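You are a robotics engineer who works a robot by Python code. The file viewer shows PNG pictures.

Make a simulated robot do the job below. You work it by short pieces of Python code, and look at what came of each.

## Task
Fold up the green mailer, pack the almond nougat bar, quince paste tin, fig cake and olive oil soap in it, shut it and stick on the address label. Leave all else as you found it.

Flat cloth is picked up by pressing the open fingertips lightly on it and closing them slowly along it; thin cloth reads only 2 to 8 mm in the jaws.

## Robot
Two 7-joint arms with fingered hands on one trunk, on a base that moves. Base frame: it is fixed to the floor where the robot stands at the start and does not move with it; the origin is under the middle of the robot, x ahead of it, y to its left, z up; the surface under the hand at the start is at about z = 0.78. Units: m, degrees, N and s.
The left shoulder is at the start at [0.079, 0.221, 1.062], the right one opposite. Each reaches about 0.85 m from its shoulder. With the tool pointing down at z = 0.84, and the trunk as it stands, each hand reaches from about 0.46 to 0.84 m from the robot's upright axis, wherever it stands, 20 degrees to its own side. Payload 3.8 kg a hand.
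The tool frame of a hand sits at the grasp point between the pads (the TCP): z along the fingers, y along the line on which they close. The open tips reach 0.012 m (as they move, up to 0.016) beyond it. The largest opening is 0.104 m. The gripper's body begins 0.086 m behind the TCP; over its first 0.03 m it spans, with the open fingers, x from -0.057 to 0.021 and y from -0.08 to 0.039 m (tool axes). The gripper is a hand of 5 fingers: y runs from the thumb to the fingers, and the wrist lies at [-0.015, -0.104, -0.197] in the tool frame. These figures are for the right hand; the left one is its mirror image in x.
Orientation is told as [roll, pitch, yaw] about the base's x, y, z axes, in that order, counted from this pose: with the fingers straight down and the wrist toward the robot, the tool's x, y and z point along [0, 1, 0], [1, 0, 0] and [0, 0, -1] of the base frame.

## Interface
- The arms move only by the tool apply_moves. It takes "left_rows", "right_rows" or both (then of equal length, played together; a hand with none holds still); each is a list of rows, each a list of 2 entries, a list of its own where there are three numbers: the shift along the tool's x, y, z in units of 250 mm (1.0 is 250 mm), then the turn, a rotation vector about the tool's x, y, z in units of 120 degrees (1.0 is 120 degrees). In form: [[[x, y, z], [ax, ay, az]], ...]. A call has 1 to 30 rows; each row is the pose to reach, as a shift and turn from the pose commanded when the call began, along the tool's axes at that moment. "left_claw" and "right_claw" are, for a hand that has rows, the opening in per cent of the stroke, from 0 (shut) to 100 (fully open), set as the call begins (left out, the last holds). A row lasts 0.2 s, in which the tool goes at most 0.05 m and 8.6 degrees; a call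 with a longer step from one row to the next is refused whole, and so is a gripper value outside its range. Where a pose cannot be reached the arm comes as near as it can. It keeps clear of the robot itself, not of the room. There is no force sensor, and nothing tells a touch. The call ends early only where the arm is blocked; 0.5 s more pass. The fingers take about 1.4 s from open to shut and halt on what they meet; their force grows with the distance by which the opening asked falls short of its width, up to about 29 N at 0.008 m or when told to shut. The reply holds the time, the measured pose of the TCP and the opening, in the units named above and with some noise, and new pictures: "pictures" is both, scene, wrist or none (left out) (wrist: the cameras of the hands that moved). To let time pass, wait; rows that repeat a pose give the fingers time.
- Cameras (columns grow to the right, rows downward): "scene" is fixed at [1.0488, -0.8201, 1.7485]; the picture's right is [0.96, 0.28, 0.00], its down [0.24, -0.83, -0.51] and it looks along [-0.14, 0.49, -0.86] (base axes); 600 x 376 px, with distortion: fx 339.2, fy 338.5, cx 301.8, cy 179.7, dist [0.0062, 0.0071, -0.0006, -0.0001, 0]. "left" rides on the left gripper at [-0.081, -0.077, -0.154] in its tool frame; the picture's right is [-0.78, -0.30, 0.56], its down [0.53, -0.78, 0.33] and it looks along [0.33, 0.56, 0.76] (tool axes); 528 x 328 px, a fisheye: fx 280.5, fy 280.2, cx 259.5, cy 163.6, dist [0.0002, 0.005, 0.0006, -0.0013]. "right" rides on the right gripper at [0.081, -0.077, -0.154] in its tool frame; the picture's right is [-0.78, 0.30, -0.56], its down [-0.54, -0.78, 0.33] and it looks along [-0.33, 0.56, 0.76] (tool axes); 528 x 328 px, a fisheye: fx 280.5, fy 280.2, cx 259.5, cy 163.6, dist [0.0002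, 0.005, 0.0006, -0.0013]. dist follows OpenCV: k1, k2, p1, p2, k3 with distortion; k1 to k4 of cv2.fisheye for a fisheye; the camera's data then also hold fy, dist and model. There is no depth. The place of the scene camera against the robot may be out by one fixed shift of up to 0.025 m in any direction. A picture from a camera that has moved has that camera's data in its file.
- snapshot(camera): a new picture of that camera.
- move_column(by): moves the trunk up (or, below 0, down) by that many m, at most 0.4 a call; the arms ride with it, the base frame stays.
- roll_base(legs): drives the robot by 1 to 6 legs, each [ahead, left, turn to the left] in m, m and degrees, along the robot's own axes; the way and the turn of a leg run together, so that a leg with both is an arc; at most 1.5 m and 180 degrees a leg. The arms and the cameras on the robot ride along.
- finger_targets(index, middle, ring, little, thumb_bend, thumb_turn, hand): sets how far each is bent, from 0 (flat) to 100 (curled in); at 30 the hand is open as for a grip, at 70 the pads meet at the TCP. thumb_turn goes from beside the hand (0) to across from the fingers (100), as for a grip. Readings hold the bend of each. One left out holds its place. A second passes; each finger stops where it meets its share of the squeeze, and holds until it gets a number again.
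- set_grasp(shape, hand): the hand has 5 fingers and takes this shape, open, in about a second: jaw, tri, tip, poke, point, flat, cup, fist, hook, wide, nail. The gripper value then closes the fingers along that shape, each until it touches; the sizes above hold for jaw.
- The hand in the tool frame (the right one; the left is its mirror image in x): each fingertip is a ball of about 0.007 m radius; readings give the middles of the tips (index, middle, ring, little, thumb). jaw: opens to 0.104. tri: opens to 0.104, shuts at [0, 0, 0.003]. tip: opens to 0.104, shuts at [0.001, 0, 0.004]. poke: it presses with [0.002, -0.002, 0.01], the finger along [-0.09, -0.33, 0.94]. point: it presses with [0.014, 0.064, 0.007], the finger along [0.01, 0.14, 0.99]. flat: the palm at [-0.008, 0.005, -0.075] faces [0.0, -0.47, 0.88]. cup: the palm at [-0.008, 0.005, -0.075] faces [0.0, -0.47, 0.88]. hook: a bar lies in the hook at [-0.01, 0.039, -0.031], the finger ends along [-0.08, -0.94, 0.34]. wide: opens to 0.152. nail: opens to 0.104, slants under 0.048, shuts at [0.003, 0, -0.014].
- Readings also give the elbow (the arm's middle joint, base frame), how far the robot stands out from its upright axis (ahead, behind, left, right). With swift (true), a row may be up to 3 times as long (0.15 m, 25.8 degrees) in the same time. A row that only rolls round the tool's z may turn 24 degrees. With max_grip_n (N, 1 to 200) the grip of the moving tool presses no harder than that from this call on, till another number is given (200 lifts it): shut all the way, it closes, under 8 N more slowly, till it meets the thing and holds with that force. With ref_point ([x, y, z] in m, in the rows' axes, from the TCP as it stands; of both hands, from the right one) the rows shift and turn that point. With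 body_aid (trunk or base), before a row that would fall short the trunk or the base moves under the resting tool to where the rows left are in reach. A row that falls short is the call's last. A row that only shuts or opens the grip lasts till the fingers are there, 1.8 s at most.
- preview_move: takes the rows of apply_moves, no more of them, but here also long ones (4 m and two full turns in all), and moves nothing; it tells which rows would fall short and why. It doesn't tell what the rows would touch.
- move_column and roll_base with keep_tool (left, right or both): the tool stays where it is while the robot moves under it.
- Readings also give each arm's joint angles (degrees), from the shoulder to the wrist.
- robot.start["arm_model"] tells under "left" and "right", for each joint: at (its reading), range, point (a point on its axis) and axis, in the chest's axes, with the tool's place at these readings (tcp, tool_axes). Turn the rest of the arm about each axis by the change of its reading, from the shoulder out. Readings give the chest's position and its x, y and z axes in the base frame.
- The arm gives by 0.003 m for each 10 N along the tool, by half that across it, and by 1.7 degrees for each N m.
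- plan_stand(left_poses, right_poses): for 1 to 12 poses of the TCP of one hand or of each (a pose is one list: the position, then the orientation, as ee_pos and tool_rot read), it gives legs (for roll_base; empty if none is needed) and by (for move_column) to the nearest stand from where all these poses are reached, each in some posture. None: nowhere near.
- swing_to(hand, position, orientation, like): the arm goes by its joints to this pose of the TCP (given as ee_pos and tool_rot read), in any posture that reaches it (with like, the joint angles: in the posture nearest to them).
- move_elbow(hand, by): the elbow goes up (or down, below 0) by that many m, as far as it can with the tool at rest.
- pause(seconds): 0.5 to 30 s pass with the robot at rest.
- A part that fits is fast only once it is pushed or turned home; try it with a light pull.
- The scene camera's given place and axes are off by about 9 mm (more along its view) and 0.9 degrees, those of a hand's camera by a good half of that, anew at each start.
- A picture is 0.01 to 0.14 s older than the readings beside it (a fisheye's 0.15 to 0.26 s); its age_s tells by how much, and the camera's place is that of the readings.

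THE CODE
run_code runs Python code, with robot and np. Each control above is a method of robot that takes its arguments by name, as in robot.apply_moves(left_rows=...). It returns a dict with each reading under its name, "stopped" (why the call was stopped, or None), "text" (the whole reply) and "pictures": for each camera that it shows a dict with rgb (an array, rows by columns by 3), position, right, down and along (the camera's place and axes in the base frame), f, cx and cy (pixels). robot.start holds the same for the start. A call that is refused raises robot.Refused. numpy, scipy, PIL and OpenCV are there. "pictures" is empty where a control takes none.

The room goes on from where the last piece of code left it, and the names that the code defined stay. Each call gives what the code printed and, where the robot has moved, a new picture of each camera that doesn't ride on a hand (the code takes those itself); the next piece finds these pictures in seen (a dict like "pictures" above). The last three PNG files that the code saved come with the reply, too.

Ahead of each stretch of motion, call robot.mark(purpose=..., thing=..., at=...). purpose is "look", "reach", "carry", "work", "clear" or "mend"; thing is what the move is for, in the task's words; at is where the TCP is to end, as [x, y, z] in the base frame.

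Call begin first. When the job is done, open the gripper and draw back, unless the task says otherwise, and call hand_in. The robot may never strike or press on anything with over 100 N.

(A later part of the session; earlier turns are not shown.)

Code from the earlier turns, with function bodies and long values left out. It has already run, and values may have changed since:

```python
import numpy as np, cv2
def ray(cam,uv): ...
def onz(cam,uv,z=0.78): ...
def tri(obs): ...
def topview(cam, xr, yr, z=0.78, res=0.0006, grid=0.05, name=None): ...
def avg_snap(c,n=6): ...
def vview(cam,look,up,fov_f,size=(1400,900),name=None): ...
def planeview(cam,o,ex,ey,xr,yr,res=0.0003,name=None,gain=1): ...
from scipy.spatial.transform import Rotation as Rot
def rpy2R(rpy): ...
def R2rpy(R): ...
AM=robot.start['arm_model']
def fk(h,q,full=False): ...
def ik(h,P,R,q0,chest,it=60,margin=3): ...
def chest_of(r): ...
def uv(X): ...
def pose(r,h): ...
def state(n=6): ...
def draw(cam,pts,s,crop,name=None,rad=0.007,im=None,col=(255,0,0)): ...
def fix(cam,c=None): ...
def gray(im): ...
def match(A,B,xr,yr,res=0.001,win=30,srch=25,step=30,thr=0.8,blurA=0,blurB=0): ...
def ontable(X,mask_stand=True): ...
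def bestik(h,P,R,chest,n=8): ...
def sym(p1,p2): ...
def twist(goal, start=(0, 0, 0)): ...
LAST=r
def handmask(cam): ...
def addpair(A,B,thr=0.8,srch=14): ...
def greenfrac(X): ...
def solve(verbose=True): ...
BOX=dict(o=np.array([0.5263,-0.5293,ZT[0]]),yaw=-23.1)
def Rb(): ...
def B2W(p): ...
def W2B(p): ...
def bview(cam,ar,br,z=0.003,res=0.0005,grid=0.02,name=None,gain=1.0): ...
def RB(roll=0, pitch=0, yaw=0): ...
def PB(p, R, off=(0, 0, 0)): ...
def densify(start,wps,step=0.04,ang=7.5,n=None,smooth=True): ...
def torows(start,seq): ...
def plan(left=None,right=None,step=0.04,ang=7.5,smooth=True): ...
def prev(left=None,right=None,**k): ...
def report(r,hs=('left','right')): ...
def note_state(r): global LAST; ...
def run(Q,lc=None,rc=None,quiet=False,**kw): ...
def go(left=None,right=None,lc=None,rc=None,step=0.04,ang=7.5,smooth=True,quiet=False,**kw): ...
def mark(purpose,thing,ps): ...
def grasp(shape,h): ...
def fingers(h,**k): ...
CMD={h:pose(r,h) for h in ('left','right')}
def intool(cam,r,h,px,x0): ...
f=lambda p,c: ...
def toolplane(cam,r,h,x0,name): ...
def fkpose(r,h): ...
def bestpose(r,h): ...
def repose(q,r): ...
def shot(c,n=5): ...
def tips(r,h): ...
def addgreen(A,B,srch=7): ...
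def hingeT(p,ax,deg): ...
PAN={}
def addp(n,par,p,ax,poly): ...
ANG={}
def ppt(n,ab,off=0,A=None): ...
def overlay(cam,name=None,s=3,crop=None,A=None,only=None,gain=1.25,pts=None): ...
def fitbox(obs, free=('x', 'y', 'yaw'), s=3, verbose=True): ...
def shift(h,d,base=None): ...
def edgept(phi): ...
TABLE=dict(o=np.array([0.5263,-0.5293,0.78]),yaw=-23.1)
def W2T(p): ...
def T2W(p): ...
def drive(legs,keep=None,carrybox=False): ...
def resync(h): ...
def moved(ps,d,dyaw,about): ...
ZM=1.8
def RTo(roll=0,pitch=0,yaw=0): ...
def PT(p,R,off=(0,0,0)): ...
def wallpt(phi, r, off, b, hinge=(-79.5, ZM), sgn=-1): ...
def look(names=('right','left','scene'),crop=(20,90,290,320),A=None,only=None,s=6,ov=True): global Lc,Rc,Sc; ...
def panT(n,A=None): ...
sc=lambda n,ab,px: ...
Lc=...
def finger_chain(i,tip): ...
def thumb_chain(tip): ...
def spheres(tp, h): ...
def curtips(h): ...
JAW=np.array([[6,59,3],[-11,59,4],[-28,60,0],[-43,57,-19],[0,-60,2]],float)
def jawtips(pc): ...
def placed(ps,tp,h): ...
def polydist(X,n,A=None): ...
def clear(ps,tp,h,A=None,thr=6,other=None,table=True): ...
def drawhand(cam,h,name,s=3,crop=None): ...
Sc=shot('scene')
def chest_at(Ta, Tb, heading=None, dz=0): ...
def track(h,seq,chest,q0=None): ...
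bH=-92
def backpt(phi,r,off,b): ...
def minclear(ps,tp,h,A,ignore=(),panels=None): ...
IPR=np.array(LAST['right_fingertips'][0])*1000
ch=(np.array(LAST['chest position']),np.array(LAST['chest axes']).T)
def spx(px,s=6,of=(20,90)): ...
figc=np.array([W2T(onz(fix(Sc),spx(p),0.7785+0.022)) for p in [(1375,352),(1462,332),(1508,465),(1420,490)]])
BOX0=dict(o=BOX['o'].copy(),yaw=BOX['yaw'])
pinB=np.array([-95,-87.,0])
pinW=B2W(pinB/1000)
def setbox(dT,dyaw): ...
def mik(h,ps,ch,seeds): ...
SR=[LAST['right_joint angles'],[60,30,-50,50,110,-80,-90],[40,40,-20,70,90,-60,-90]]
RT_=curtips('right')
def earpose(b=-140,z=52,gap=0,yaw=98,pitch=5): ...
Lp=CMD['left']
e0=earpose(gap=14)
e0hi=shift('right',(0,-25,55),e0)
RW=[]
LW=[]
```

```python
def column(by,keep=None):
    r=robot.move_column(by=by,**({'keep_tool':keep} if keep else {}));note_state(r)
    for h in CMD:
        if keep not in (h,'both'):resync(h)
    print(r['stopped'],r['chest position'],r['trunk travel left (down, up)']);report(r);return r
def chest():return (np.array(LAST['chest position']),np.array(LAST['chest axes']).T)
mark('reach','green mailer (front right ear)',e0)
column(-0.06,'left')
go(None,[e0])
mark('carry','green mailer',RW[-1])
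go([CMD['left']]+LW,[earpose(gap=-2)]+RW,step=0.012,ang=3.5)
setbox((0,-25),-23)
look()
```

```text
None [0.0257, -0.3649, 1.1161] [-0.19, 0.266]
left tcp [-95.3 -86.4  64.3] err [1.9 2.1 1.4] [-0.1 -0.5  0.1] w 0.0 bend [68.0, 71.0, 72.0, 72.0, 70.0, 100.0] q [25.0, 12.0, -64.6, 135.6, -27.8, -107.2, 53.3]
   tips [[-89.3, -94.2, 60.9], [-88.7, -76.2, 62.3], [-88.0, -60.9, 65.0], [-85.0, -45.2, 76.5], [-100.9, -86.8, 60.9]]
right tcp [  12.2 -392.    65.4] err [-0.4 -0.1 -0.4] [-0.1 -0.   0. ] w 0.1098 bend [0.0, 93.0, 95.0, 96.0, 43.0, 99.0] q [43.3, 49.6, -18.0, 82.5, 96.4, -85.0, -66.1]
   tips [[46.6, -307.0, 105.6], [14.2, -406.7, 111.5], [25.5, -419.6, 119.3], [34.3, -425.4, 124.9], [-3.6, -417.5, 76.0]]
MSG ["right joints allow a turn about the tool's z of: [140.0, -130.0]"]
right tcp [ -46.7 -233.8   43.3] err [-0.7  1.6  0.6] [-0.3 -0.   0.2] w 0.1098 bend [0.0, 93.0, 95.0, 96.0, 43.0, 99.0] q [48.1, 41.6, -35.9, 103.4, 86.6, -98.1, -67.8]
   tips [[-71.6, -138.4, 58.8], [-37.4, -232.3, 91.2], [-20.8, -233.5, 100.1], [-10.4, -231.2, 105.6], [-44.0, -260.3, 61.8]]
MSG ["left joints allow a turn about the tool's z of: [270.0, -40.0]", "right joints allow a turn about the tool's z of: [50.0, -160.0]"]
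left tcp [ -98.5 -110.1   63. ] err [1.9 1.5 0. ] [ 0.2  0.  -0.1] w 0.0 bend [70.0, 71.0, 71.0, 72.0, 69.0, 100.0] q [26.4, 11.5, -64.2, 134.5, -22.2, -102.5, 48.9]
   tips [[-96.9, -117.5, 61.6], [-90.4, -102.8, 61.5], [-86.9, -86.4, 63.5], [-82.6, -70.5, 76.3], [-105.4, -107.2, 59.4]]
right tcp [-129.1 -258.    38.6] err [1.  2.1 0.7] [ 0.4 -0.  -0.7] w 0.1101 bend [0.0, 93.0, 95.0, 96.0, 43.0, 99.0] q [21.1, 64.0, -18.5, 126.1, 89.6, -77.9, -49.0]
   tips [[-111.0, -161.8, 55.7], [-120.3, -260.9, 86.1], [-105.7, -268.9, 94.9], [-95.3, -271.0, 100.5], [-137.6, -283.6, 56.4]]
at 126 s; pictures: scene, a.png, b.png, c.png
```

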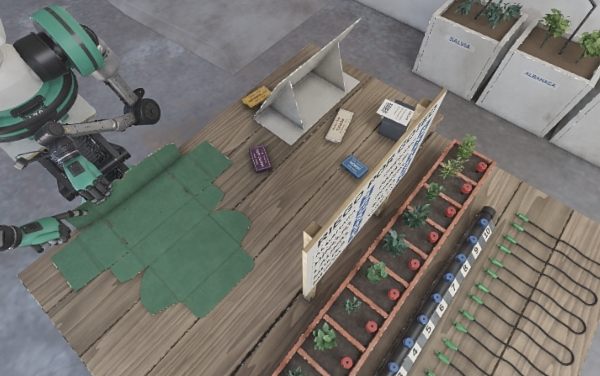

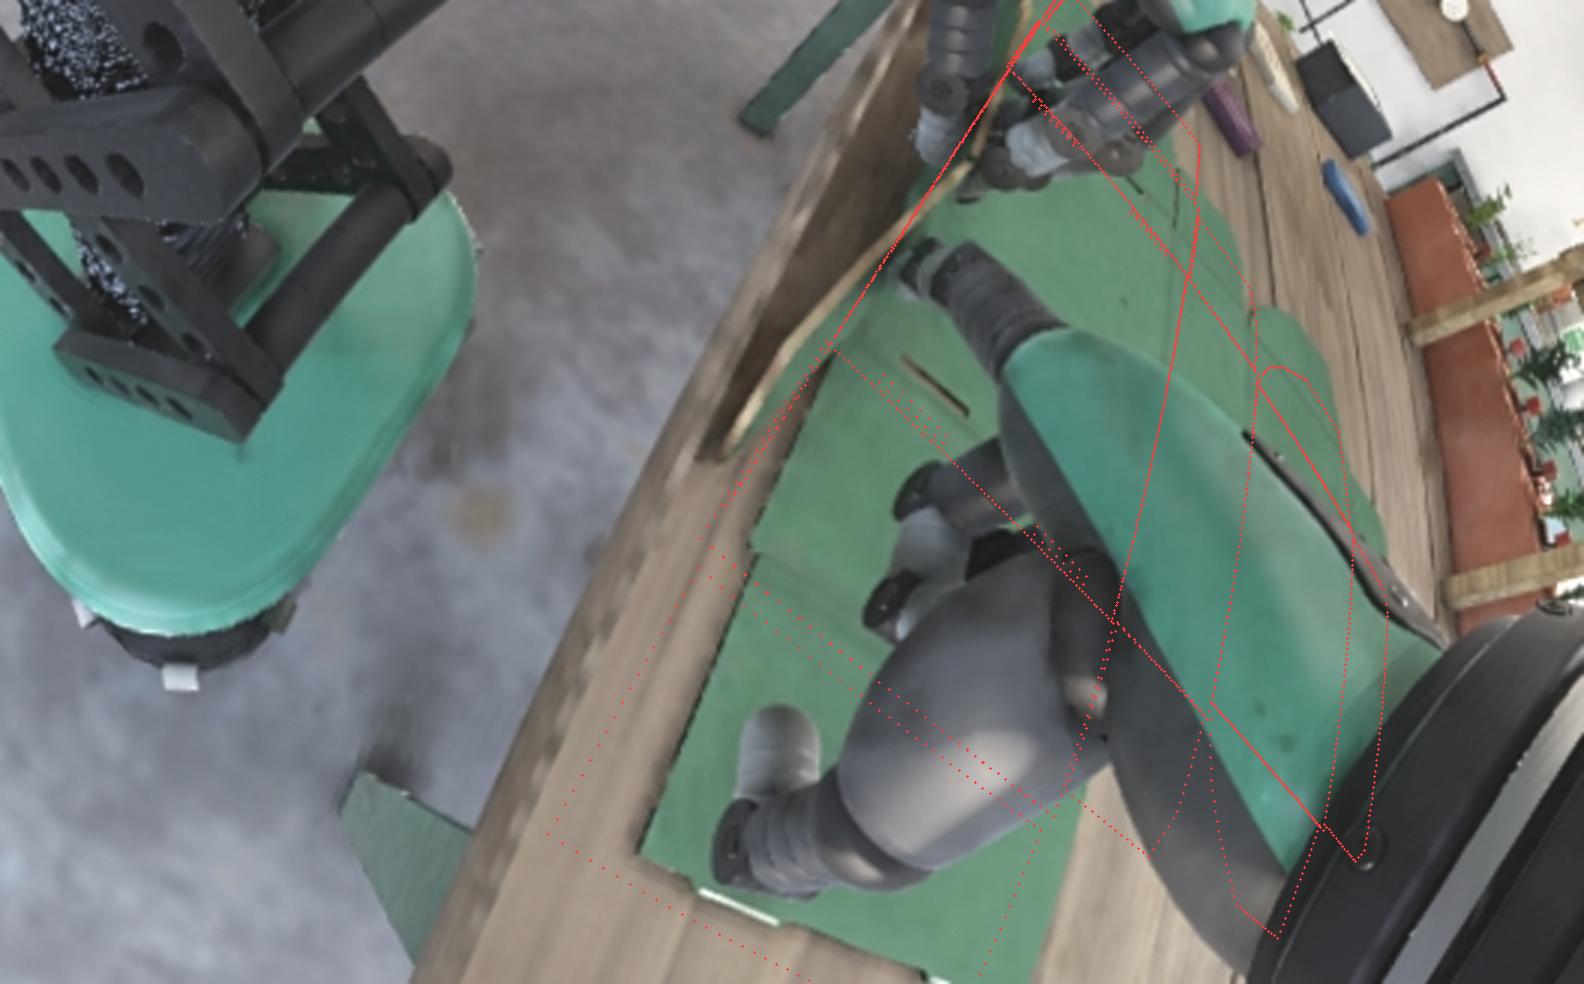

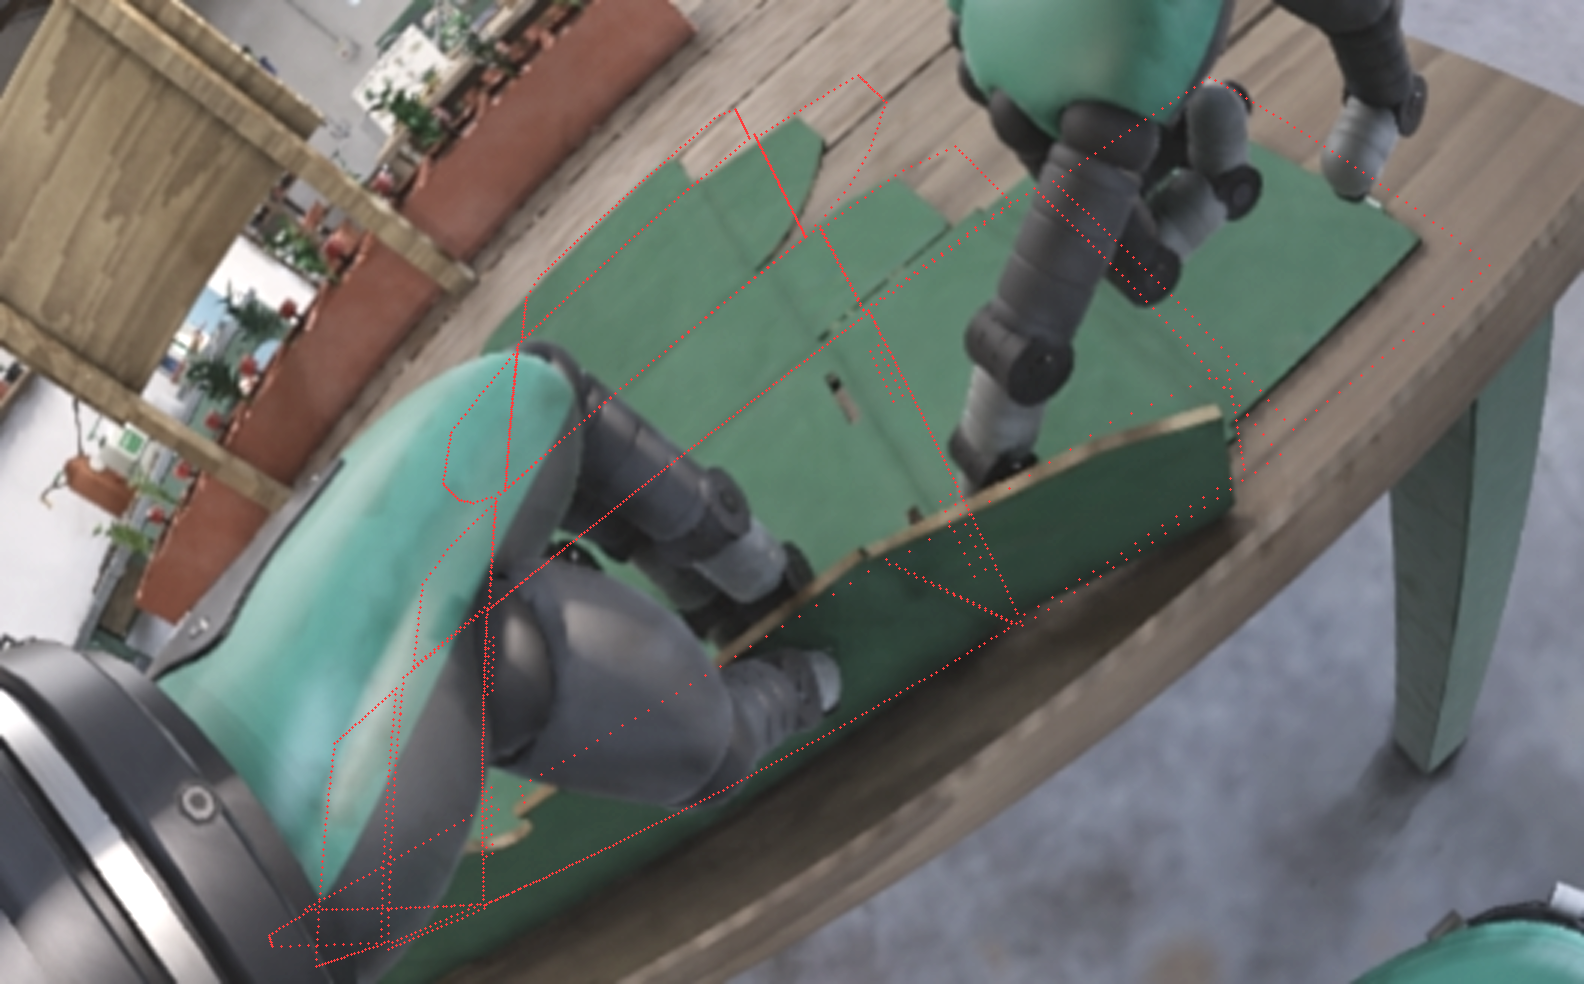

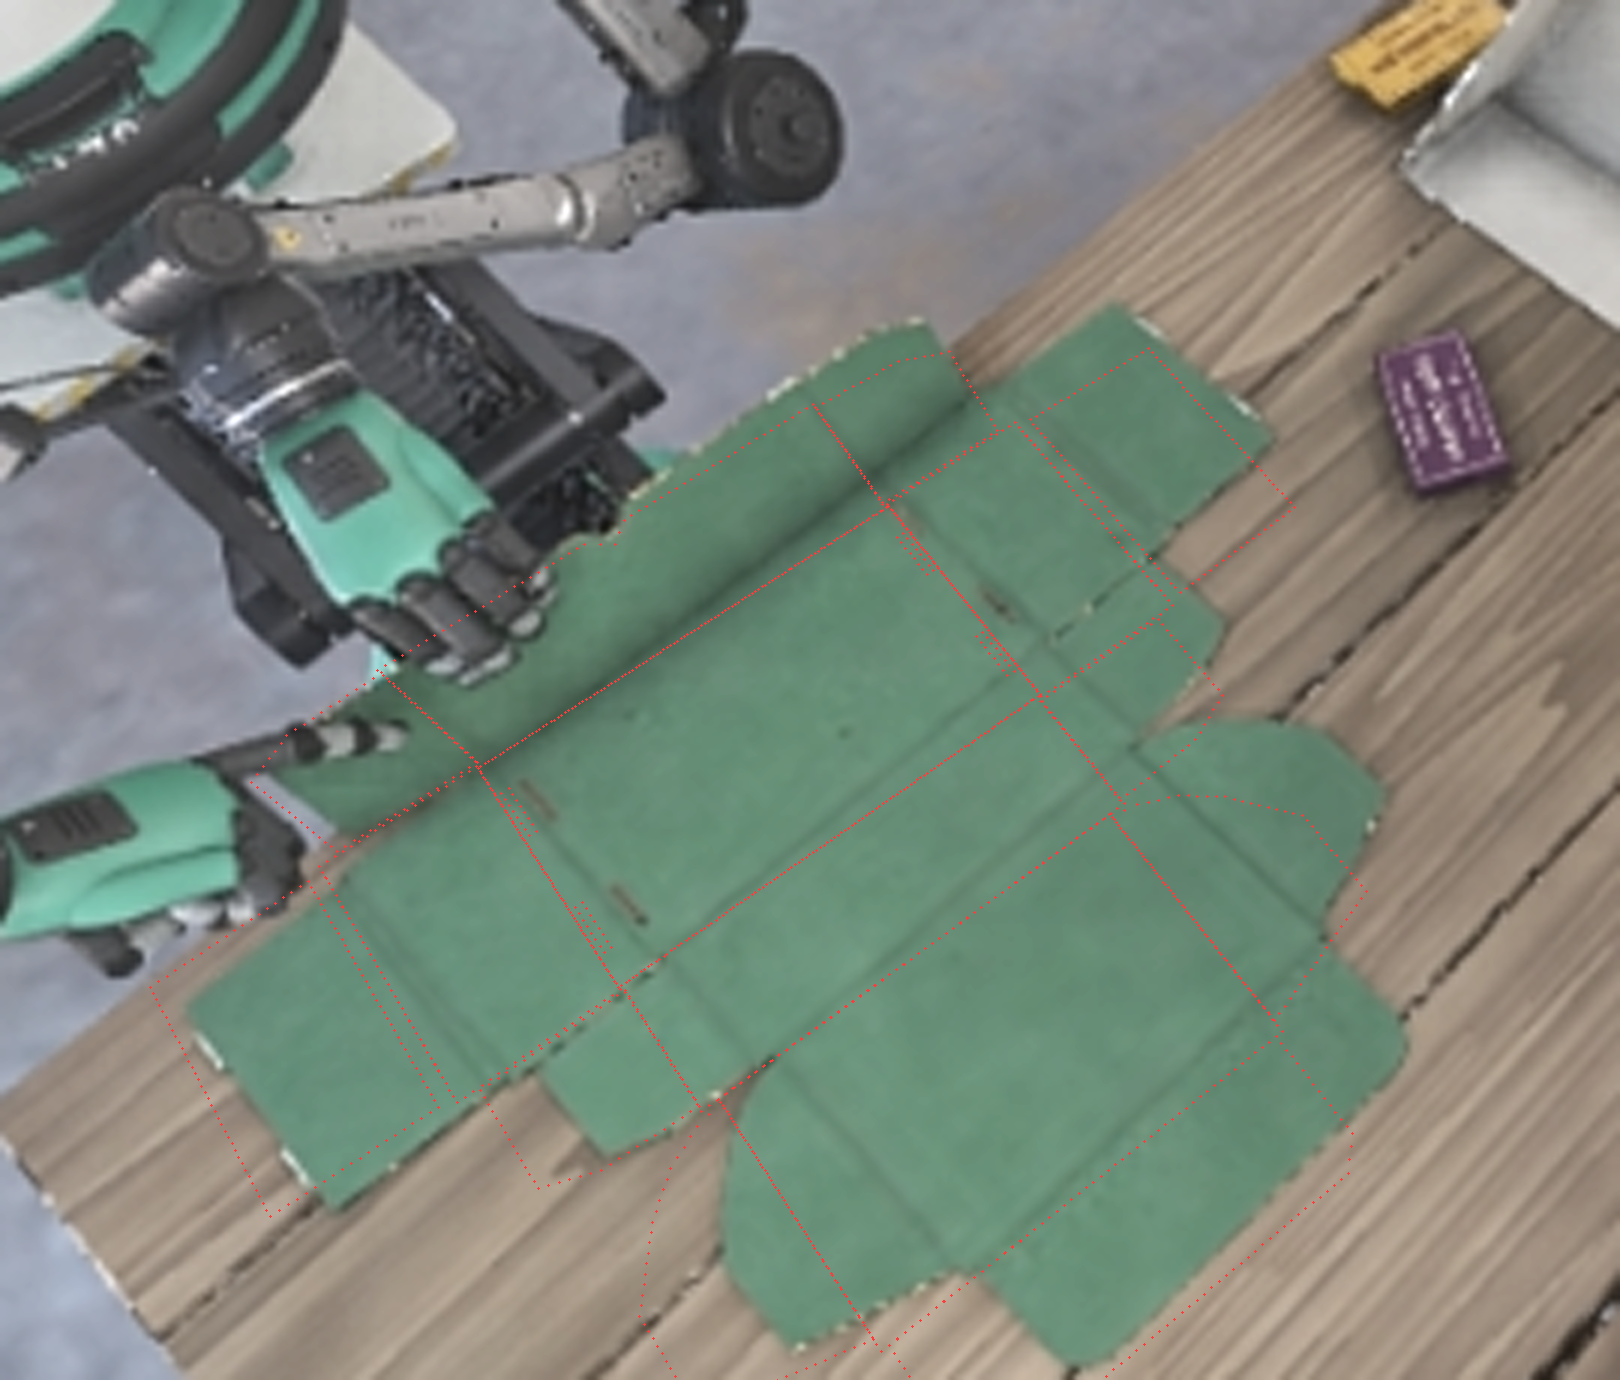

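```python
obs=[sc('iR',(-74,-295),(184,1008)),sc('iR',(74,-295),(335,1210)),sc('iL',(-74,295),(1117,299)),sc('iL',(74,295),(1276,437)),sc('dR',(286,-187),(792,1350)),sc('dL',(286,187),(1390,790)),
(Rc,'iR',(-74,-295),(640,852)),(Lc,'iR',(-74,-295),(1421,240)),(Lc,'dR',(286,-187),(801,117)),(Lc,'eFR',(-146,-196),(1218,408)),(Lc,'eFR',(-160.5,-120.5),(866,552)),(Rc,'oR',(-81,-207),(750,545)),(Rc,'oR',(-81,-122.5),(830,355))]
fitbox(obs,free=('x','y','yaw','F','eFR'))
print(W2T(BOX['o']),BOX['yaw']-TABLE['yaw']);report(LAST)
ch=chest()
for yw in (85,95):
    print(yw,[mik('right',PB(backpt(phi,97,8.8,-104),RB(0,pt,yw),IPR),ch,SR) for phi,pt in ((20,-15),(45,-18),(90,-20),(130,-8))])
# which orientation keeps the finger clear, allowing the dust flap to give?
for phi in (20,30,45,60,75,90,110,130):
    out=[]
    for pt in (-30,-22,-15,-8):
        for yw in (85,95,105):
            ps=PB(backpt(phi,99,8.8,-104),RB(0,pt,yw),IPR);need=None
            for d in (0,10,20,30,45):
                c=clear(ps,RT_,'right',dict(ANG,B=phi,dR=d,F=88),thr=0)
                if all(v>=-1 for k,v in c.items() if k.endswith('dR')):need=d;break
            rest={k:v for k,v in c.items() if not k.endswith('dR') and not k.endswith('lid')}
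            out.append((pt,yw,need,rest or ''))
    print(phi,out)
```

```text
{'x': 435.3, 'y': -498.2, 'yaw': -25.1, 'F': 76.4, 'eFR': -13.3} res px [-0.1, 0.2, 0.7, 0.9, -0.4, 0.4, 0.5, 0.3, 1.4, 0.8, 1.1, 0.5, -0.9, 0.1, 0.0, -0.2, -2.0, 0.2, 0.8, -0.4, -1.1, 0.3, -1.6, 0.7, 3.5, -6.2]
[-95.96041581  -7.07927268   0.        ] -1.9936883790370672
left tcp [-92.5 -89.6  63. ] err [1.4 2.  0. ] [ 0.2  0.1 -0.1] w 0.0 bend [70.0, 71.0, 71.0, 72.0, 69.0, 100.0] q [26.4, 11.5, -64.2, 134.5, -22.2, -102.5, 48.9]
   tips [[-88.8, -96.2, 61.6], [-86.9, -80.3, 61.5], [-88.2, -63.6, 63.5], [-88.6, -47.2, 76.3], [-99.9, -88.8, 59.4]]
right tcp [ -79.3 -240.1   38.6] err [0.4 2.3 0.7] [ 0.4  0.1 -0.7] w 0.1101 bend [0.0, 93.0, 95.0, 96.0, 43.0, 99.0] q [21.1, 64.0, -18.5, 126.1, 89.6, -77.9, -49.0]
   tips [[-89.6, -142.7, 55.7], [-70.0, -240.4, 86.1], [-53.8, -243.8, 94.9], [-43.2, -242.8, 100.5], [-80.1, -267.0, 56.4]]
85 [(0, 0, [67, 28, -51, 45, 107, -73, -85]), (0, 0, [64, 35, -49, 59, 110, -72, -80]), (0, 0, [55, 49, -47, 84, 114, -66, -70]), (0, 0, [54, 60, -51, 104, 104, -63, -55])]
95 [(12, 1, [82, 10, -54, 5, 107, -87, -109]), (0, 0, [73, 23, -51, 34, 109, -85, -94]), (0, 0, [62, 41, -49, 71, 114, -78, -80]), (0, 0, [58, 53, -51, 94, 106, -73, -66])]
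20 [(-30, 85, 10, {'m2-table': -29, 'l2-table': -19, 'r1-table': -18, 'r3-table': -25, 't2-table': -58, 'r2-table': -25, 't3-table': -58, 't0-table': -36, 'm1-table': -16, 'l1-table': -11, 'm3-table': -29, 'l3-table': -19}), (-30, 95, 10, {'m2-table': -29, 'l2-table': -19, 'r1-table': -18, 'r3-table': -25, 't2-table': -58, 'r2-table': -25, 't3-table': -58, 't0-table': -36, 'm1-table': -16, 'l1-table': -11, 'm3-table': -29, 'l3-table': -19}), (-30, 105, 0, {'m2-table': -29, 'l2-table': -19, 'r1-table': -18, 'r3-table': -25, 't2-table': -58, 'r2-table': -25, 't3-table': -58, 't0-table': -36, 'm1-table': -16, 'l1-table': -11, 'm3-table': -29, 'l3-table': -19}), (-22, 85, None, {'m2-table': -16, 'l2-table': -4, 'r1-table': -7, 'r3-table': -10, 't2-table': -40, 'r2-table': -10, 't3-table': -39, 'm1-table': -7, 't0-table': -16, 'm3-table': -16, 'l3-table': -4}), (-22, 95, 20, {'m2-table': -16, 'l2-table': -4, 'r1-table': -7, 'r3-table': -10, 't2-table': -40, 'r2-table': -10, 't3-table': -39, 'm1-table': -7, 't0-table': -16, 'm3-table': -16, 'l3-table': -4}), (-22, 105, 10, {'m2-table': -16, 'l2-table': -4, 'r1-table': -7, 'r3-table': -10, 't2-table': -40, 'r2-table': -10, 't3-table': -39, 'm1-table': -7, 't0-table': -16, 'm3-table': -16, 'l3-table': -4}), (-15, 85, None, {'m2-table': -4, 't2-table': -23, 'm3-table': -4, 't3-table': -23}), (-15, 95, None, {'m2-table': -4, 't2-table': -23, 'm3-table': -4, 't3-table': -23}), (-15, 105, None, {'m2-table': -4, 't2-table': -23, 'm3-table': -4, 't3-table': -23}), (-8, 85, None, {'t2-table': -6, 't3-table': -6}), (-8, 95, None, {'t2-table': -6, 't3-table': -6}), (-8, 105, None, {'t2-table': -6, 't3-table': -6})]
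30 [(-30, 85, 10, {'m2-table': -13, 'l2-table': -2, 'r1-table': -2, 'r3-table': -9, 't2-table': -42, 'r2-table': -9, 't3-table': -41, 't0-table': -20, 'm3-table': -13, 'l3-table': -2}), (-30, 95, 10, {'m2-table': -13, 'l2-table': -2, 'r1-table': -2, 'r3-table': -9, 't2-table': -42, 'r2-table': -9, 't3-table': -41, 't0-table': -20, 'm3-table': -13, 'l3-table': -2}), (-30, 105, 0, {'m2-table': -13, 'l2-table': -2, 'r1-table': -2, 'r3-table': -9, 't2-table': -42, 'r2-table': -9, 't3-table': -41, 't0-table': -20, 'm3-table': -13, 'l3-table': -2}), (-22, 85, None, {'t2-table': -24, 't3-table': -23}), (-22, 95, 10, {'t2-table': -24, 't3-table': -23}), (-22, 105, 10, {'t2-table': -24, 't3-table': -23}), (-15, 85, None, {'t2-table': -7, 't3-table': -6}), (-15, 95, None, {'t2-table': -7, 't3-table': -6}), (-15, 105, 20, {'t2-table': -7, 't3-table': -6}), (-8, 85, None, ''), (-8, 95, None, ''), (-8, 105, None, '')]
45 [(-30, 85, 10, {'t2-table': -20, 't3-table': -19}), (-30, 95, 0, {'t2-table': -20, 't3-table': -19}), (-30, 105, 0, {'t2-table': -20, 't3-table': -19}), (-22, 85, None, {'t2-table': -2, 't3-table': -1}), (-22, 95, 10, {'t2-table': -2, 't3-table': -1}), (-22, 105, 0, {'t2-table': -2, 't3-table': -1}), (-15, 85, None, ''), (-15, 95, None, ''), (-15, 105, 10, ''), (-8, 85, None, ''), (-8, 95, None, ''), (-8, 105, 20, '')]
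60 [(-30, 85, 10, {'t2-table': -2, 't3-table': -2}), (-30, 95, 0, {'t2-table': -2, 't3-table': -2}), (-30, 105, 0, {'t2-table': -2, 't3-table': -2}), (-22, 85, None, ''), (-22, 95, 10, ''), (-22, 105, 0, ''), (-15, 85, None, ''), (-15, 95, 10, ''), (-15, 105, 0, ''), (-8, 85, None, ''), (-8, 95, 20, ''), (-8, 105, 10, '')]
75 [(-30, 85, 10, ''), (-30, 95, 0, ''), (-30, 105, 0, ''), (-22, 85, 20, ''), (-22, 95, 0, ''), (-22, 105, 0, ''), (-15, 85, None, ''), (-15, 95, 10, ''), (-15, 105, 0, ''), (-8, 85, None, ''), (-8, 95, 10, ''), (-8, 105, 0, '')]
90 [(-30, 85, 10, ''), (-30, 95, 0, ''), (-30, 105, 0, ''), (-22, 85, 10, ''), (-22, 95, 0, ''), (-22, 105, 0, ''), (-15, 85, 10, ''), (-15, 95, 0, ''), (-15, 105, 0, ''), (-8, 85, 10, ''), (-8, 95, 0, ''), (-8, 105, 0, '')]
110 [(-30, 85, 10, {'m2-eBR': -5, 'm3-eBR': -5}), (-30, 95, 0, ''), (-30, 105, 0, ''), (-22, 85, 10, ''), (-22, 95, 0, ''), (-22, 105, 0, ''), (-15, 85, 0, ''), (-15, 95, 0, ''), (-15, 105, 0, ''), (-8, 85, 0, ''), (-8, 95, 0, ''), (-8, 105, 0, '')]
130 [(-30, 85, 10, {'m2-eBR': -10, 'm1-eBR': -10, 'm3-eBR': -1, 'r2-eBR': -3, 't3-sR': 0, 't2-iR': -5, 't3-iR': -5, 't2-table': -2, 't3-table': -2}), (-30, 95, 0, {'m2-eBR': -9, 'm1-eBR': -3, 'm3-eBR': -9, 't3-sR': -1, 't2-iR': -5, 't3-iR': -5, 't2-table': -2, 't3-table': -2}), (-30, 105, 0, {'t2-sR': -2, 't3-sR': -1, 't2-iR': -5, 't3-iR': -5, 't2-table': -2, 't3-table': -2}), (-22, 85, 0, {'m2-eBR': -10, 'm1-eBR': -6, 'm3-eBR': -1}), (-22, 95, 0, {'m2-eBR': 0, 'm3-eBR': 0}), (-22, 105, 0, ''), (-15, 85, 0, {'m2-eBR': -1, 'm1-eBR': 0}), (-15, 95, 0, ''), (-15, 105, 0, ''), (-8, 85, 0, ''), (-8, 95, 0, ''), (-8, 105, 0, '')]
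at 126 s; pictures: none, as the robot has not moved
```

```python
L0=CMD['left'];pl=W2B(L0[0])*1000;print(pl)
def tiltL(th,pitch,press=2.5,yaw=0):
    v=np.array([pl[0]+79.5,pl[2]-ZM]);c,s=np.cos(np.radians(th)),np.sin(np.radians(th))
    v=np.array([c*v[0]-s*v[1],s*v[0]+c*v[1]]);v*=1-press/np.linalg.norm(v)
    return PB((v[0]-79.5,pl[1],v[1]+ZM),RB(0,pitch,yaw))
for pf in (-20,-28,-36):
    LW=[tiltL(31*t,-12+(pf+12)*t,yaw=-6) for t in (0.25,.5,.75,1)]
    print(pf,track('left',LW,ch)[-1]);prev(LW,step=0.012,ang=4)
def Atilt(th,F):
    # blank tilted about the front crease by th
    return dict(ANG,ry=-th,F=F,tz=79.5*np.sin(np.radians(th)))
print(ppt('base',(-79.5,0),0,Atilt(24,70)),ppt('lid',(178,-104),0,Atilt(24,70)))
print(clear(LW[-1],curtips('left'),'left',Atilt(24,70)))
```

```text
[-93.90630028 -91.58470678  63.        ]
-20 (0, 0, [23, 18, -75, 136, -36, -97, 58])
3 rows: left hand would fall short: row 3 (row 3: the arm would meet the robot's body; short by 0.003 m and 1.0 degrees; the last pose is in reach with the trunk moved by 0.05 m; with body_aid the robot looks for a place from which the rows are in reach)
left fingertips at the last pose, as now bent (base frame): [[0.29, -0.536, 0.821], [0.298, -0.522, 0.821], [0.304, -0.506, 0.823], [0.309, -0.491, 0.835], [0.284, -0.525, 0.818]]
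-28 (0, 0, [23, 21, -80, 135, -46, -92, 63])
5 rows: left hand would fall short: row 4, 5 (row 4: the arm would meet the robot's body; short by 0.005 m and 2.0 degrees; the last pose is in reach with the trunk moved by 0.05 m; with body_aid the robot looks for a place from which the rows are in reach)
left fingertips at the last pose, as now bent (base frame): [[0.291, -0.537, 0.822], [0.298, -0.522, 0.821], [0.304, -0.506, 0.823], [0.308, -0.49, 0.835], [0.284, -0.526, 0.817]]
-36 (0, 0, [23, 24, -84, 133, -56, -89, 69])
7 rows: left hand would fall short: row 6, 7 (row 6: the arm would meet the robot's body; short by 0.007 m and 5.0 degrees; the last pose is in reach with the trunk moved by 0.05 m; with body_aid the robot looks for a place from which the rows are in reach)
left fingertips at the last pose, as now bent (base frame): [[0.291, -0.537, 0.823], [0.298, -0.522, 0.822], [0.304, -0.506, 0.823], [0.307, -0.489, 0.834], [0.285, -0.526, 0.816]]
[-73.35898984   0.           1.64438182] [ 161.8789655  -104.          106.37906742]
{'r3-F': -7, 'i3-F': -7, 't3-F': 4, 't2-F': 5, 'm3-F': -8, 'l3-F': -7}
at 126 s; pictures: scene
```

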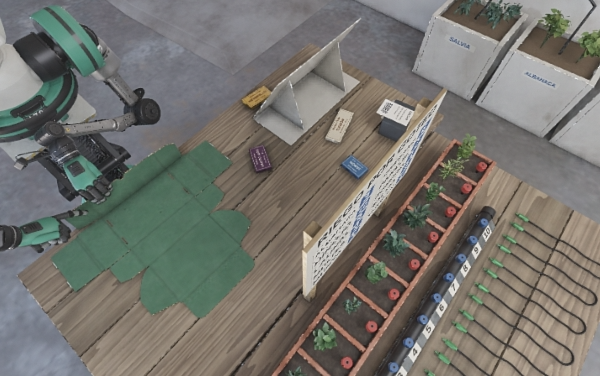

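```python
def panT(n,A=None):
    A=ANG if A is None else A
    par,p,ax,_=PAN[n]
    if par is None:
        T=np.eye(4);T[:3,:3]=Rot.from_euler('xy',[A.get('rx',0),A.get('ry',0)],degrees=True).as_matrix();T[2,3]=A.get('tz',0)
        th=A.get('tilt',0)
        if th: T=hingeT((-79.5 if th>0 else 79.5,0),(0,-1,0),th)@T
        return T
    return panT(par,A)@hingeT(p,ax,A.get(n,0))
for pf,yw,th in ((-24,4,30),(-24,-16,30),(-24,-25,30),(-24,-6,24)):
    LW=[tiltL(th*t,-12+(pf+12)*t,yaw=-6+(yw+6)*t) for t in (0.25,.5,.75,1)]
    print(pf,yw,th,track('left',LW,ch)[-1]);prev(LW,step=0.012,ang=4)
```

```text
-24 4 30 (0, 0, [23, 13, -79, 131, -47, -103, 64])
4 rows: left hand would fall short: row 4 (row 4: the arm would meet the robot's body; short by 0.01 m and 5.0 degrees; the last pose is in reach with the trunk moved by 0.05 m; with body_aid the robot looks for a place from which the rows are in reach)
left fingertips at the last pose, as now bent (base frame): [[0.293, -0.536, 0.822], [0.297, -0.521, 0.822], [0.301, -0.504, 0.824], [0.302, -0.488, 0.836], [0.284, -0.527, 0.818]]
-24 -16 30 (0, 0, [23, 26, -75, 140, -33, -85, 56])
4 rows: every row is in reach
left fingertips at the last pose, as now bent (base frame): [[0.29, -0.537, 0.822], [0.3, -0.524, 0.822], [0.308, -0.509, 0.824], [0.316, -0.495, 0.836], [0.285, -0.525, 0.818]]
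-24 -25 30 (6, 1, [18, 29, -68, 141, -27, -74, 48])
6 rows: every row is in reach
left fingertips at the last pose, as now bent (base frame): [[0.289, -0.537, 0.822], [0.3, -0.526, 0.822], [0.311, -0.513, 0.824], [0.321, -0.499, 0.836], [0.286, -0.524, 0.818]]
-24 -6 24 (0, 0, [23, 19, -76, 136, -40, -95, 59])
4 rows: left hand would fall short: row 4 (row 4: the arm would meet the robot's body; short by 0.004 m and 2.0 degrees; the last pose is in reach with the trunk moved by 0.05 m; with body_aid the robot looks for a place from which the rows are in reach)
left fingertips at the last pose, as now bent (base frame): [[0.296, -0.539, 0.826], [0.303, -0.525, 0.826], [0.309, -0.508, 0.828], [0.314, -0.493, 0.84], [0.289, -0.528, 0.822]]
at 126 s; pictures: scene
```

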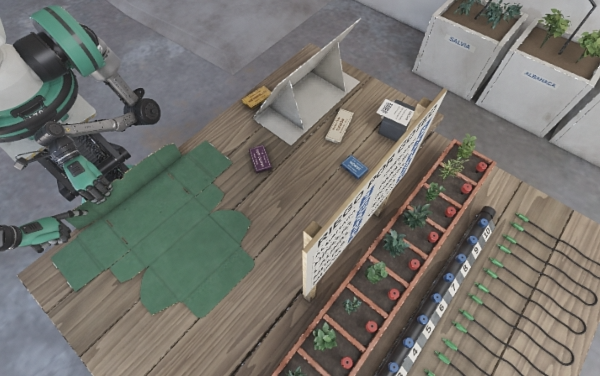

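```python
resync('right')
rw=[PB((-30,-165,72),RB(0,0,97),IPR),PB((160,-215,82),RB(0,-20,92),IPR)]
print([clear(p,RT_,'right') for p in plan(None,rw)['right']])
mark('reach','green mailer (lid corner)',rw[-1])
go(None,rw)
LW=[tiltL(30*t,-12-12*t,yaw=-6-10*t,press=min(2.5,1+5*t)) for t in (0.12,0.25,.5,.75,1)]
mark('work','green mailer (tip it up)',LW[-1])
go(LW,step=0.007,ang=3)
look(A=dict(ANG,tilt=23,F=69))
```

```text
[{}, {}, {}, {}, {}, {}, {}]
MSG ["right joints allow a turn about the tool's z of: [0.0, 0.0]"]
right tcp [ 170.4 -295.8   26.9] err [-4.1  1.   0.2] [-0.2  0.1  0.7] w 0.1116 bend [0.0, 93.0, 95.0, 96.0, 43.0, 99.0] q [80.1, 23.0, -33.0, 11.7, 93.4, -98.6, -107.9]
   tips [[154.7, -214.0, 84.3], [180.4, -315.8, 70.0], [197.0, -322.1, 76.5], [207.6, -323.2, 81.8], [170.5, -328.1, 31.9]]
MSG ["left joints allow a turn about the tool's z of: [290.0, 0.0]"]
left tcp [-118.1  -88.6   51.4] err [2.7 3.  5.6] [-0.  -1.1  0.8] w 0.0 bend [68.0, 71.0, 72.0, 72.0, 69.0, 100.0] q [22.6, 25.8, -74.0, 140.5, -34.3, -85.0, 55.4]
   tips [[-112.4, -96.9, 50.4], [-110.3, -78.5, 50.7], [-112.8, -61.9, 51.6], [-110.0, -46.8, 63.8], [-123.8, -87.4, 46.4]]
at 131 s; pictures: scene, a.png, b.png, c.png
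```

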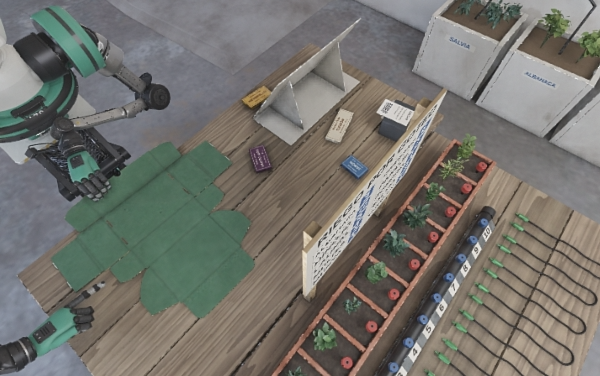

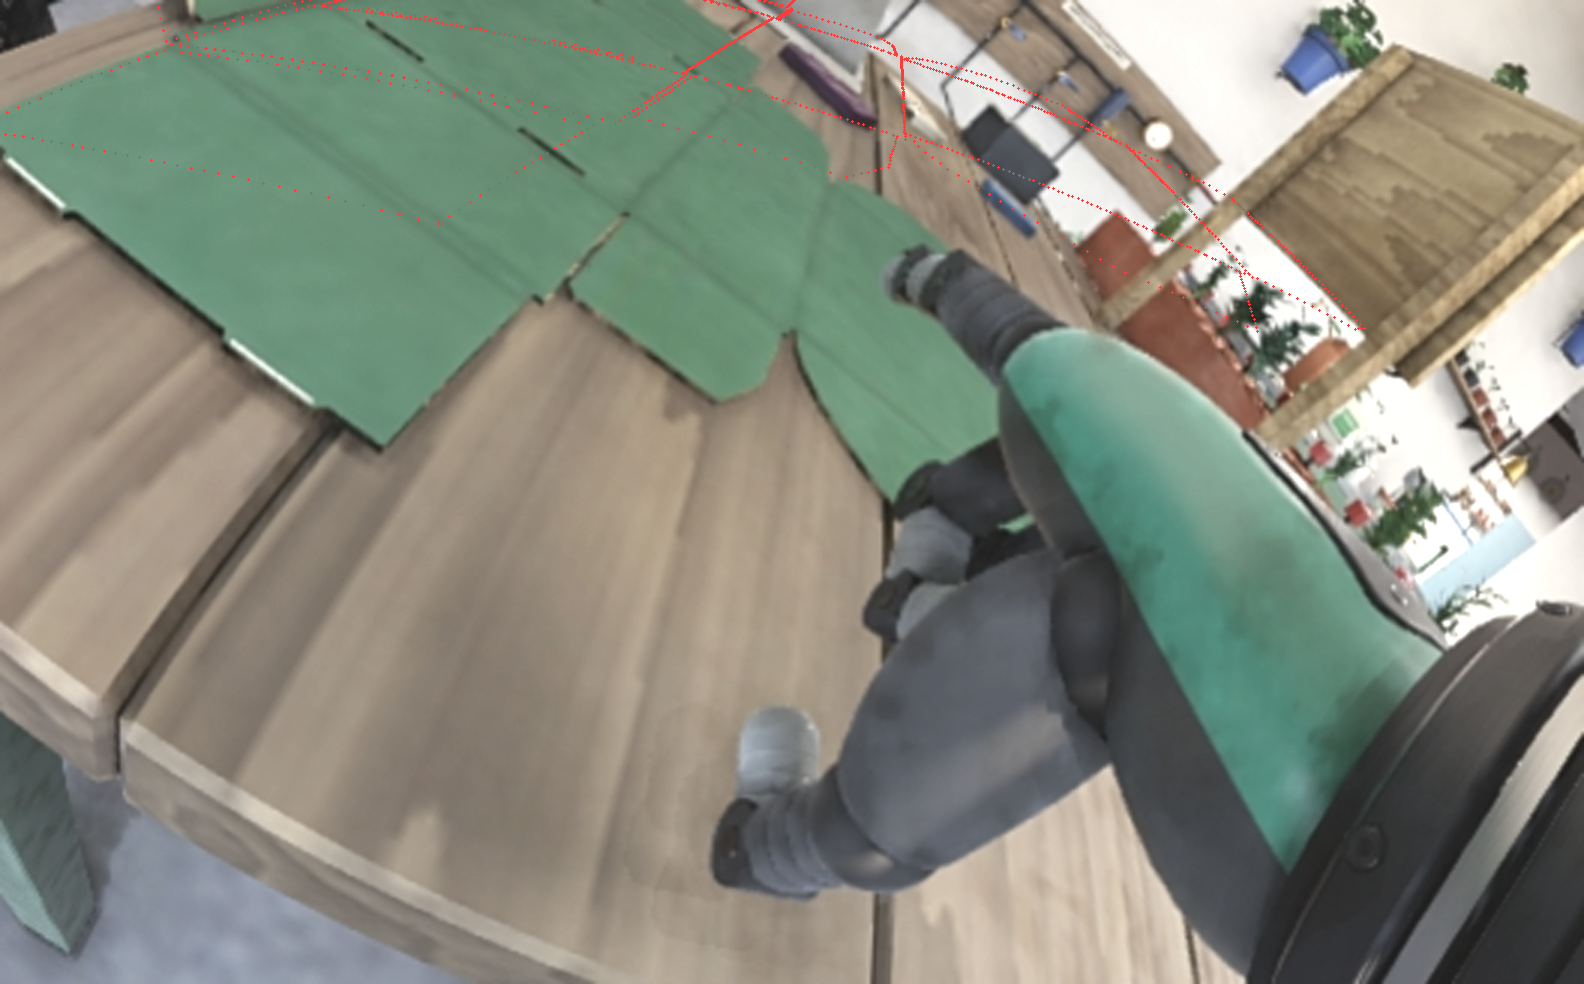

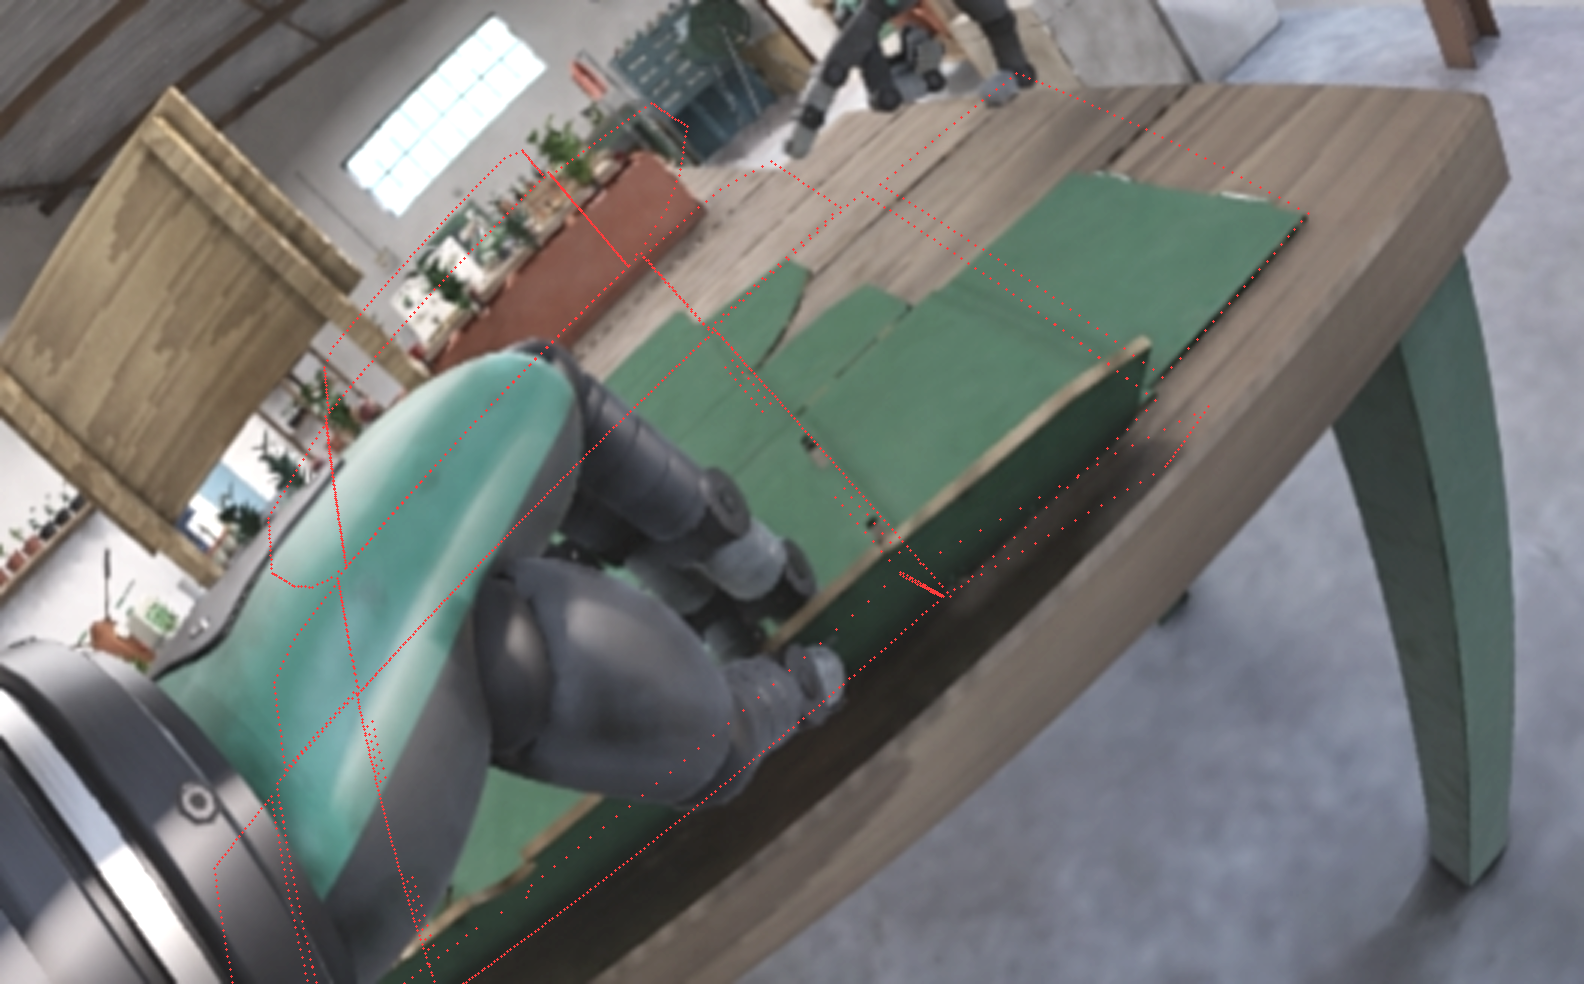

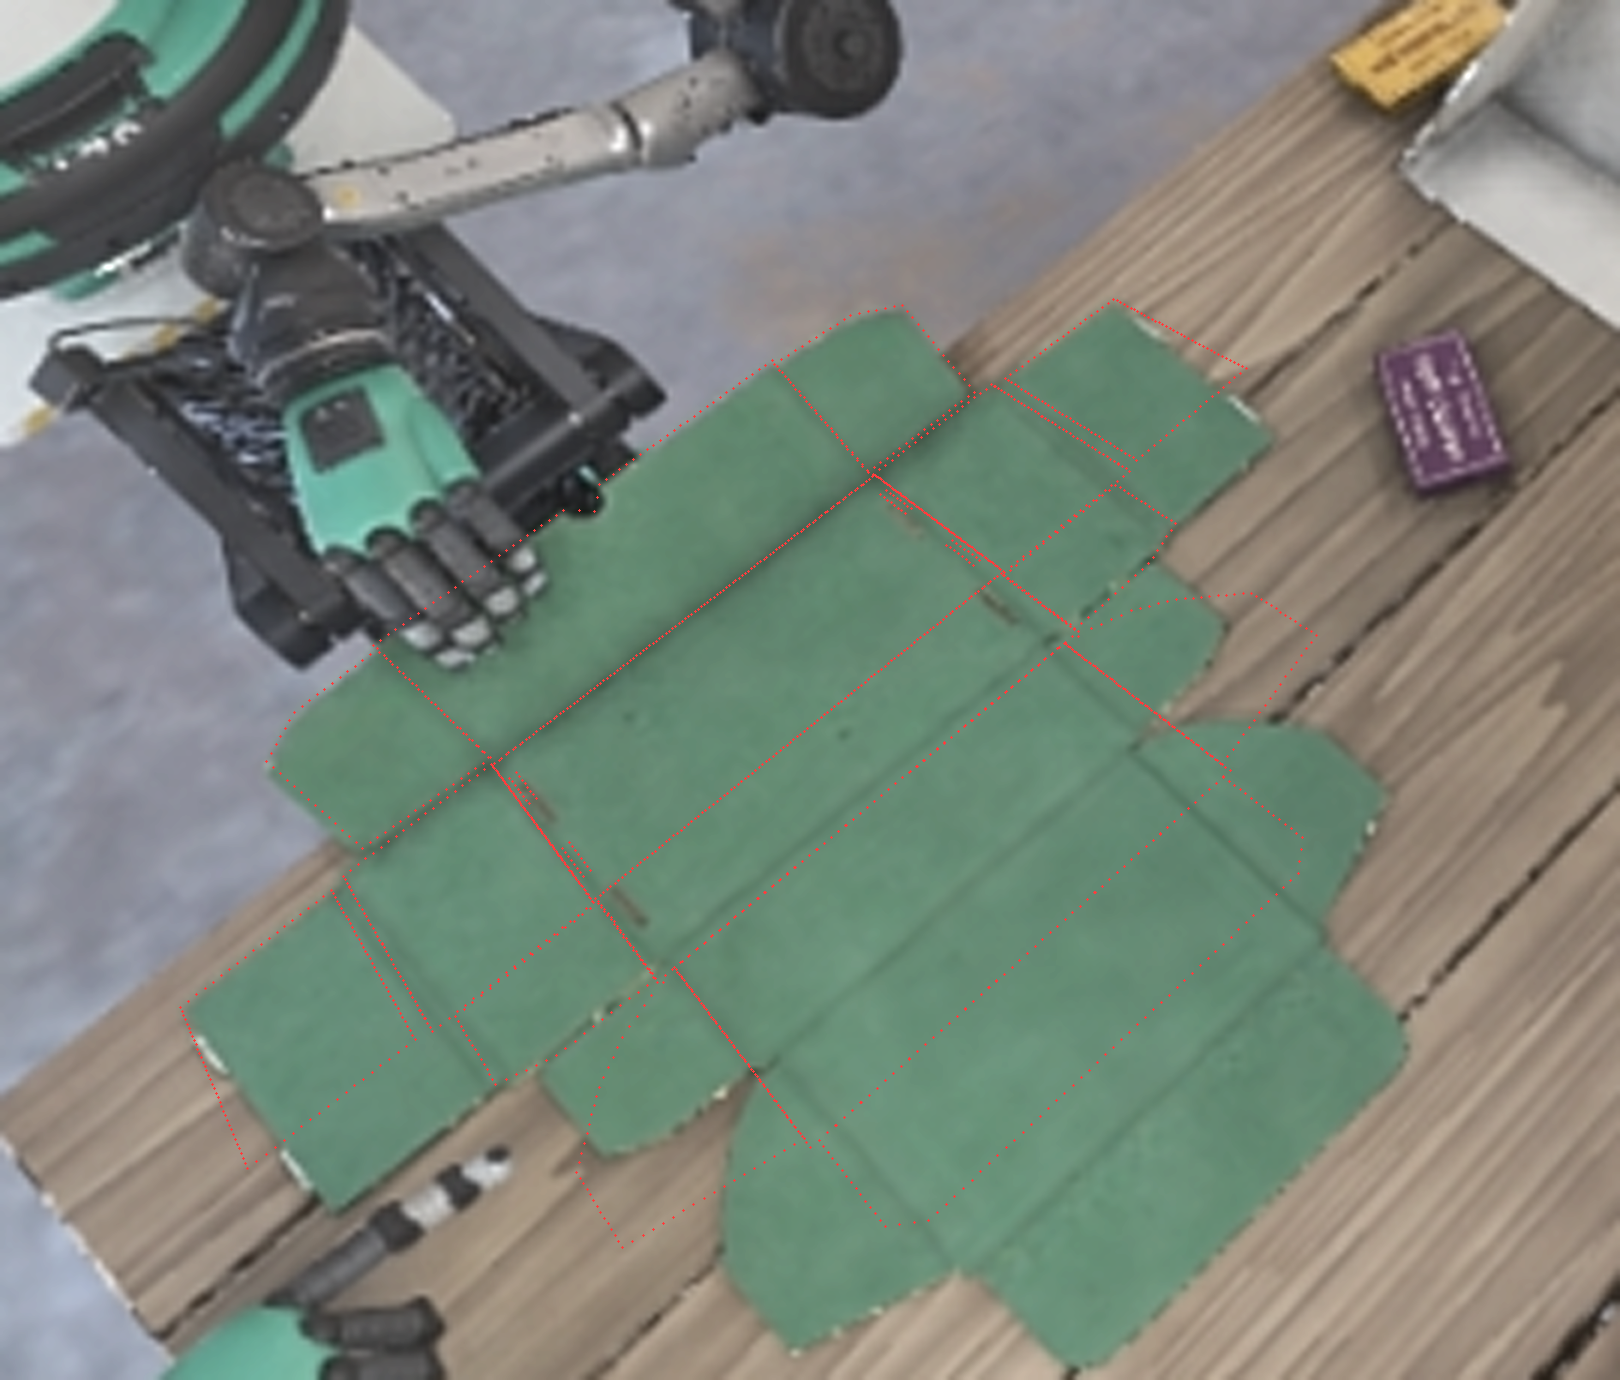

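```python
LW=[tiltL(th,pt,yaw=yw,press=pr) for th,pt,yw,pr in ((20,-20,-14,2),(8,-15,-11,1.5),(-6,-10,-8,0.5))]
def liftL(dz,pitch=-10,yaw=-8,base=None):
    p=W2B((LW[-1] if base is None else base)[0])*1000;Rr=np.hypot(394-p[0],p[2]);z=p[2]+dz
    return PB((394-np.sqrt(Rr**2-z**2),p[1],z),RB(0,pitch,yaw))
up=[liftL(d) for d in (15,50,100)]
prev(LW+up+[liftL(170)])
mark('mend','green mailer (front wall)',LW[-1])
go(LW,step=0.009,ang=3)
mark('work','green mailer (lift its front)',up[-1])
go(up,step=0.018)
look(A=dict(ANG,F=80),ov=False)
```

```text
7 rows: every row is in reach
left fingertips at the last pose, as now bent (base frame): [[0.372, -0.575, 1.009], [0.379, -0.559, 1.01], [0.383, -0.543, 1.013], [0.393, -0.53, 1.025], [0.363, -0.563, 1.009]]
MSG ["left joints allow a turn about the tool's z of: [270.0, -40.0]"]
left tcp [-86.2 -90.1  64.1] err [1.2 1.5 0.4] [-0.3 -0.4 -0. ] w 0.0 bend [70.0, 71.0, 71.0, 72.0, 70.0, 100.0] q [27.4, 11.5, -61.7, 134.2, -17.7, -102.1, 47.4]
   tips [[-80.8, -96.0, 61.2], [-79.1, -79.3, 62.2], [-80.6, -63.7, 65.6], [-80.4, -47.4, 77.1], [-92.1, -88.2, 61.1]]
MSG ["left joints allow a turn about the tool's z of: [260.0, 0.0]"]
left tcp [-59.8 -89.4 162.1] err [ 3.4  2.2 -1.6] [-0.  -0.2 -0. ] w 0.0 bend [69.0, 71.0, 71.0, 72.0, 70.0, 100.0] q [34.9, -4.3, -51.1, 133.2, -16.7, -115.2, 32.4]
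   tips [[-54.3, -95.8, 158.7], [-52.5, -79.2, 159.7], [-54.2, -61.9, 163.0], [-53.9, -47.3, 174.8], [-65.0, -89.0, 158.9]]
at 134 s; pictures: scene, a.png, b.png, c.png
```

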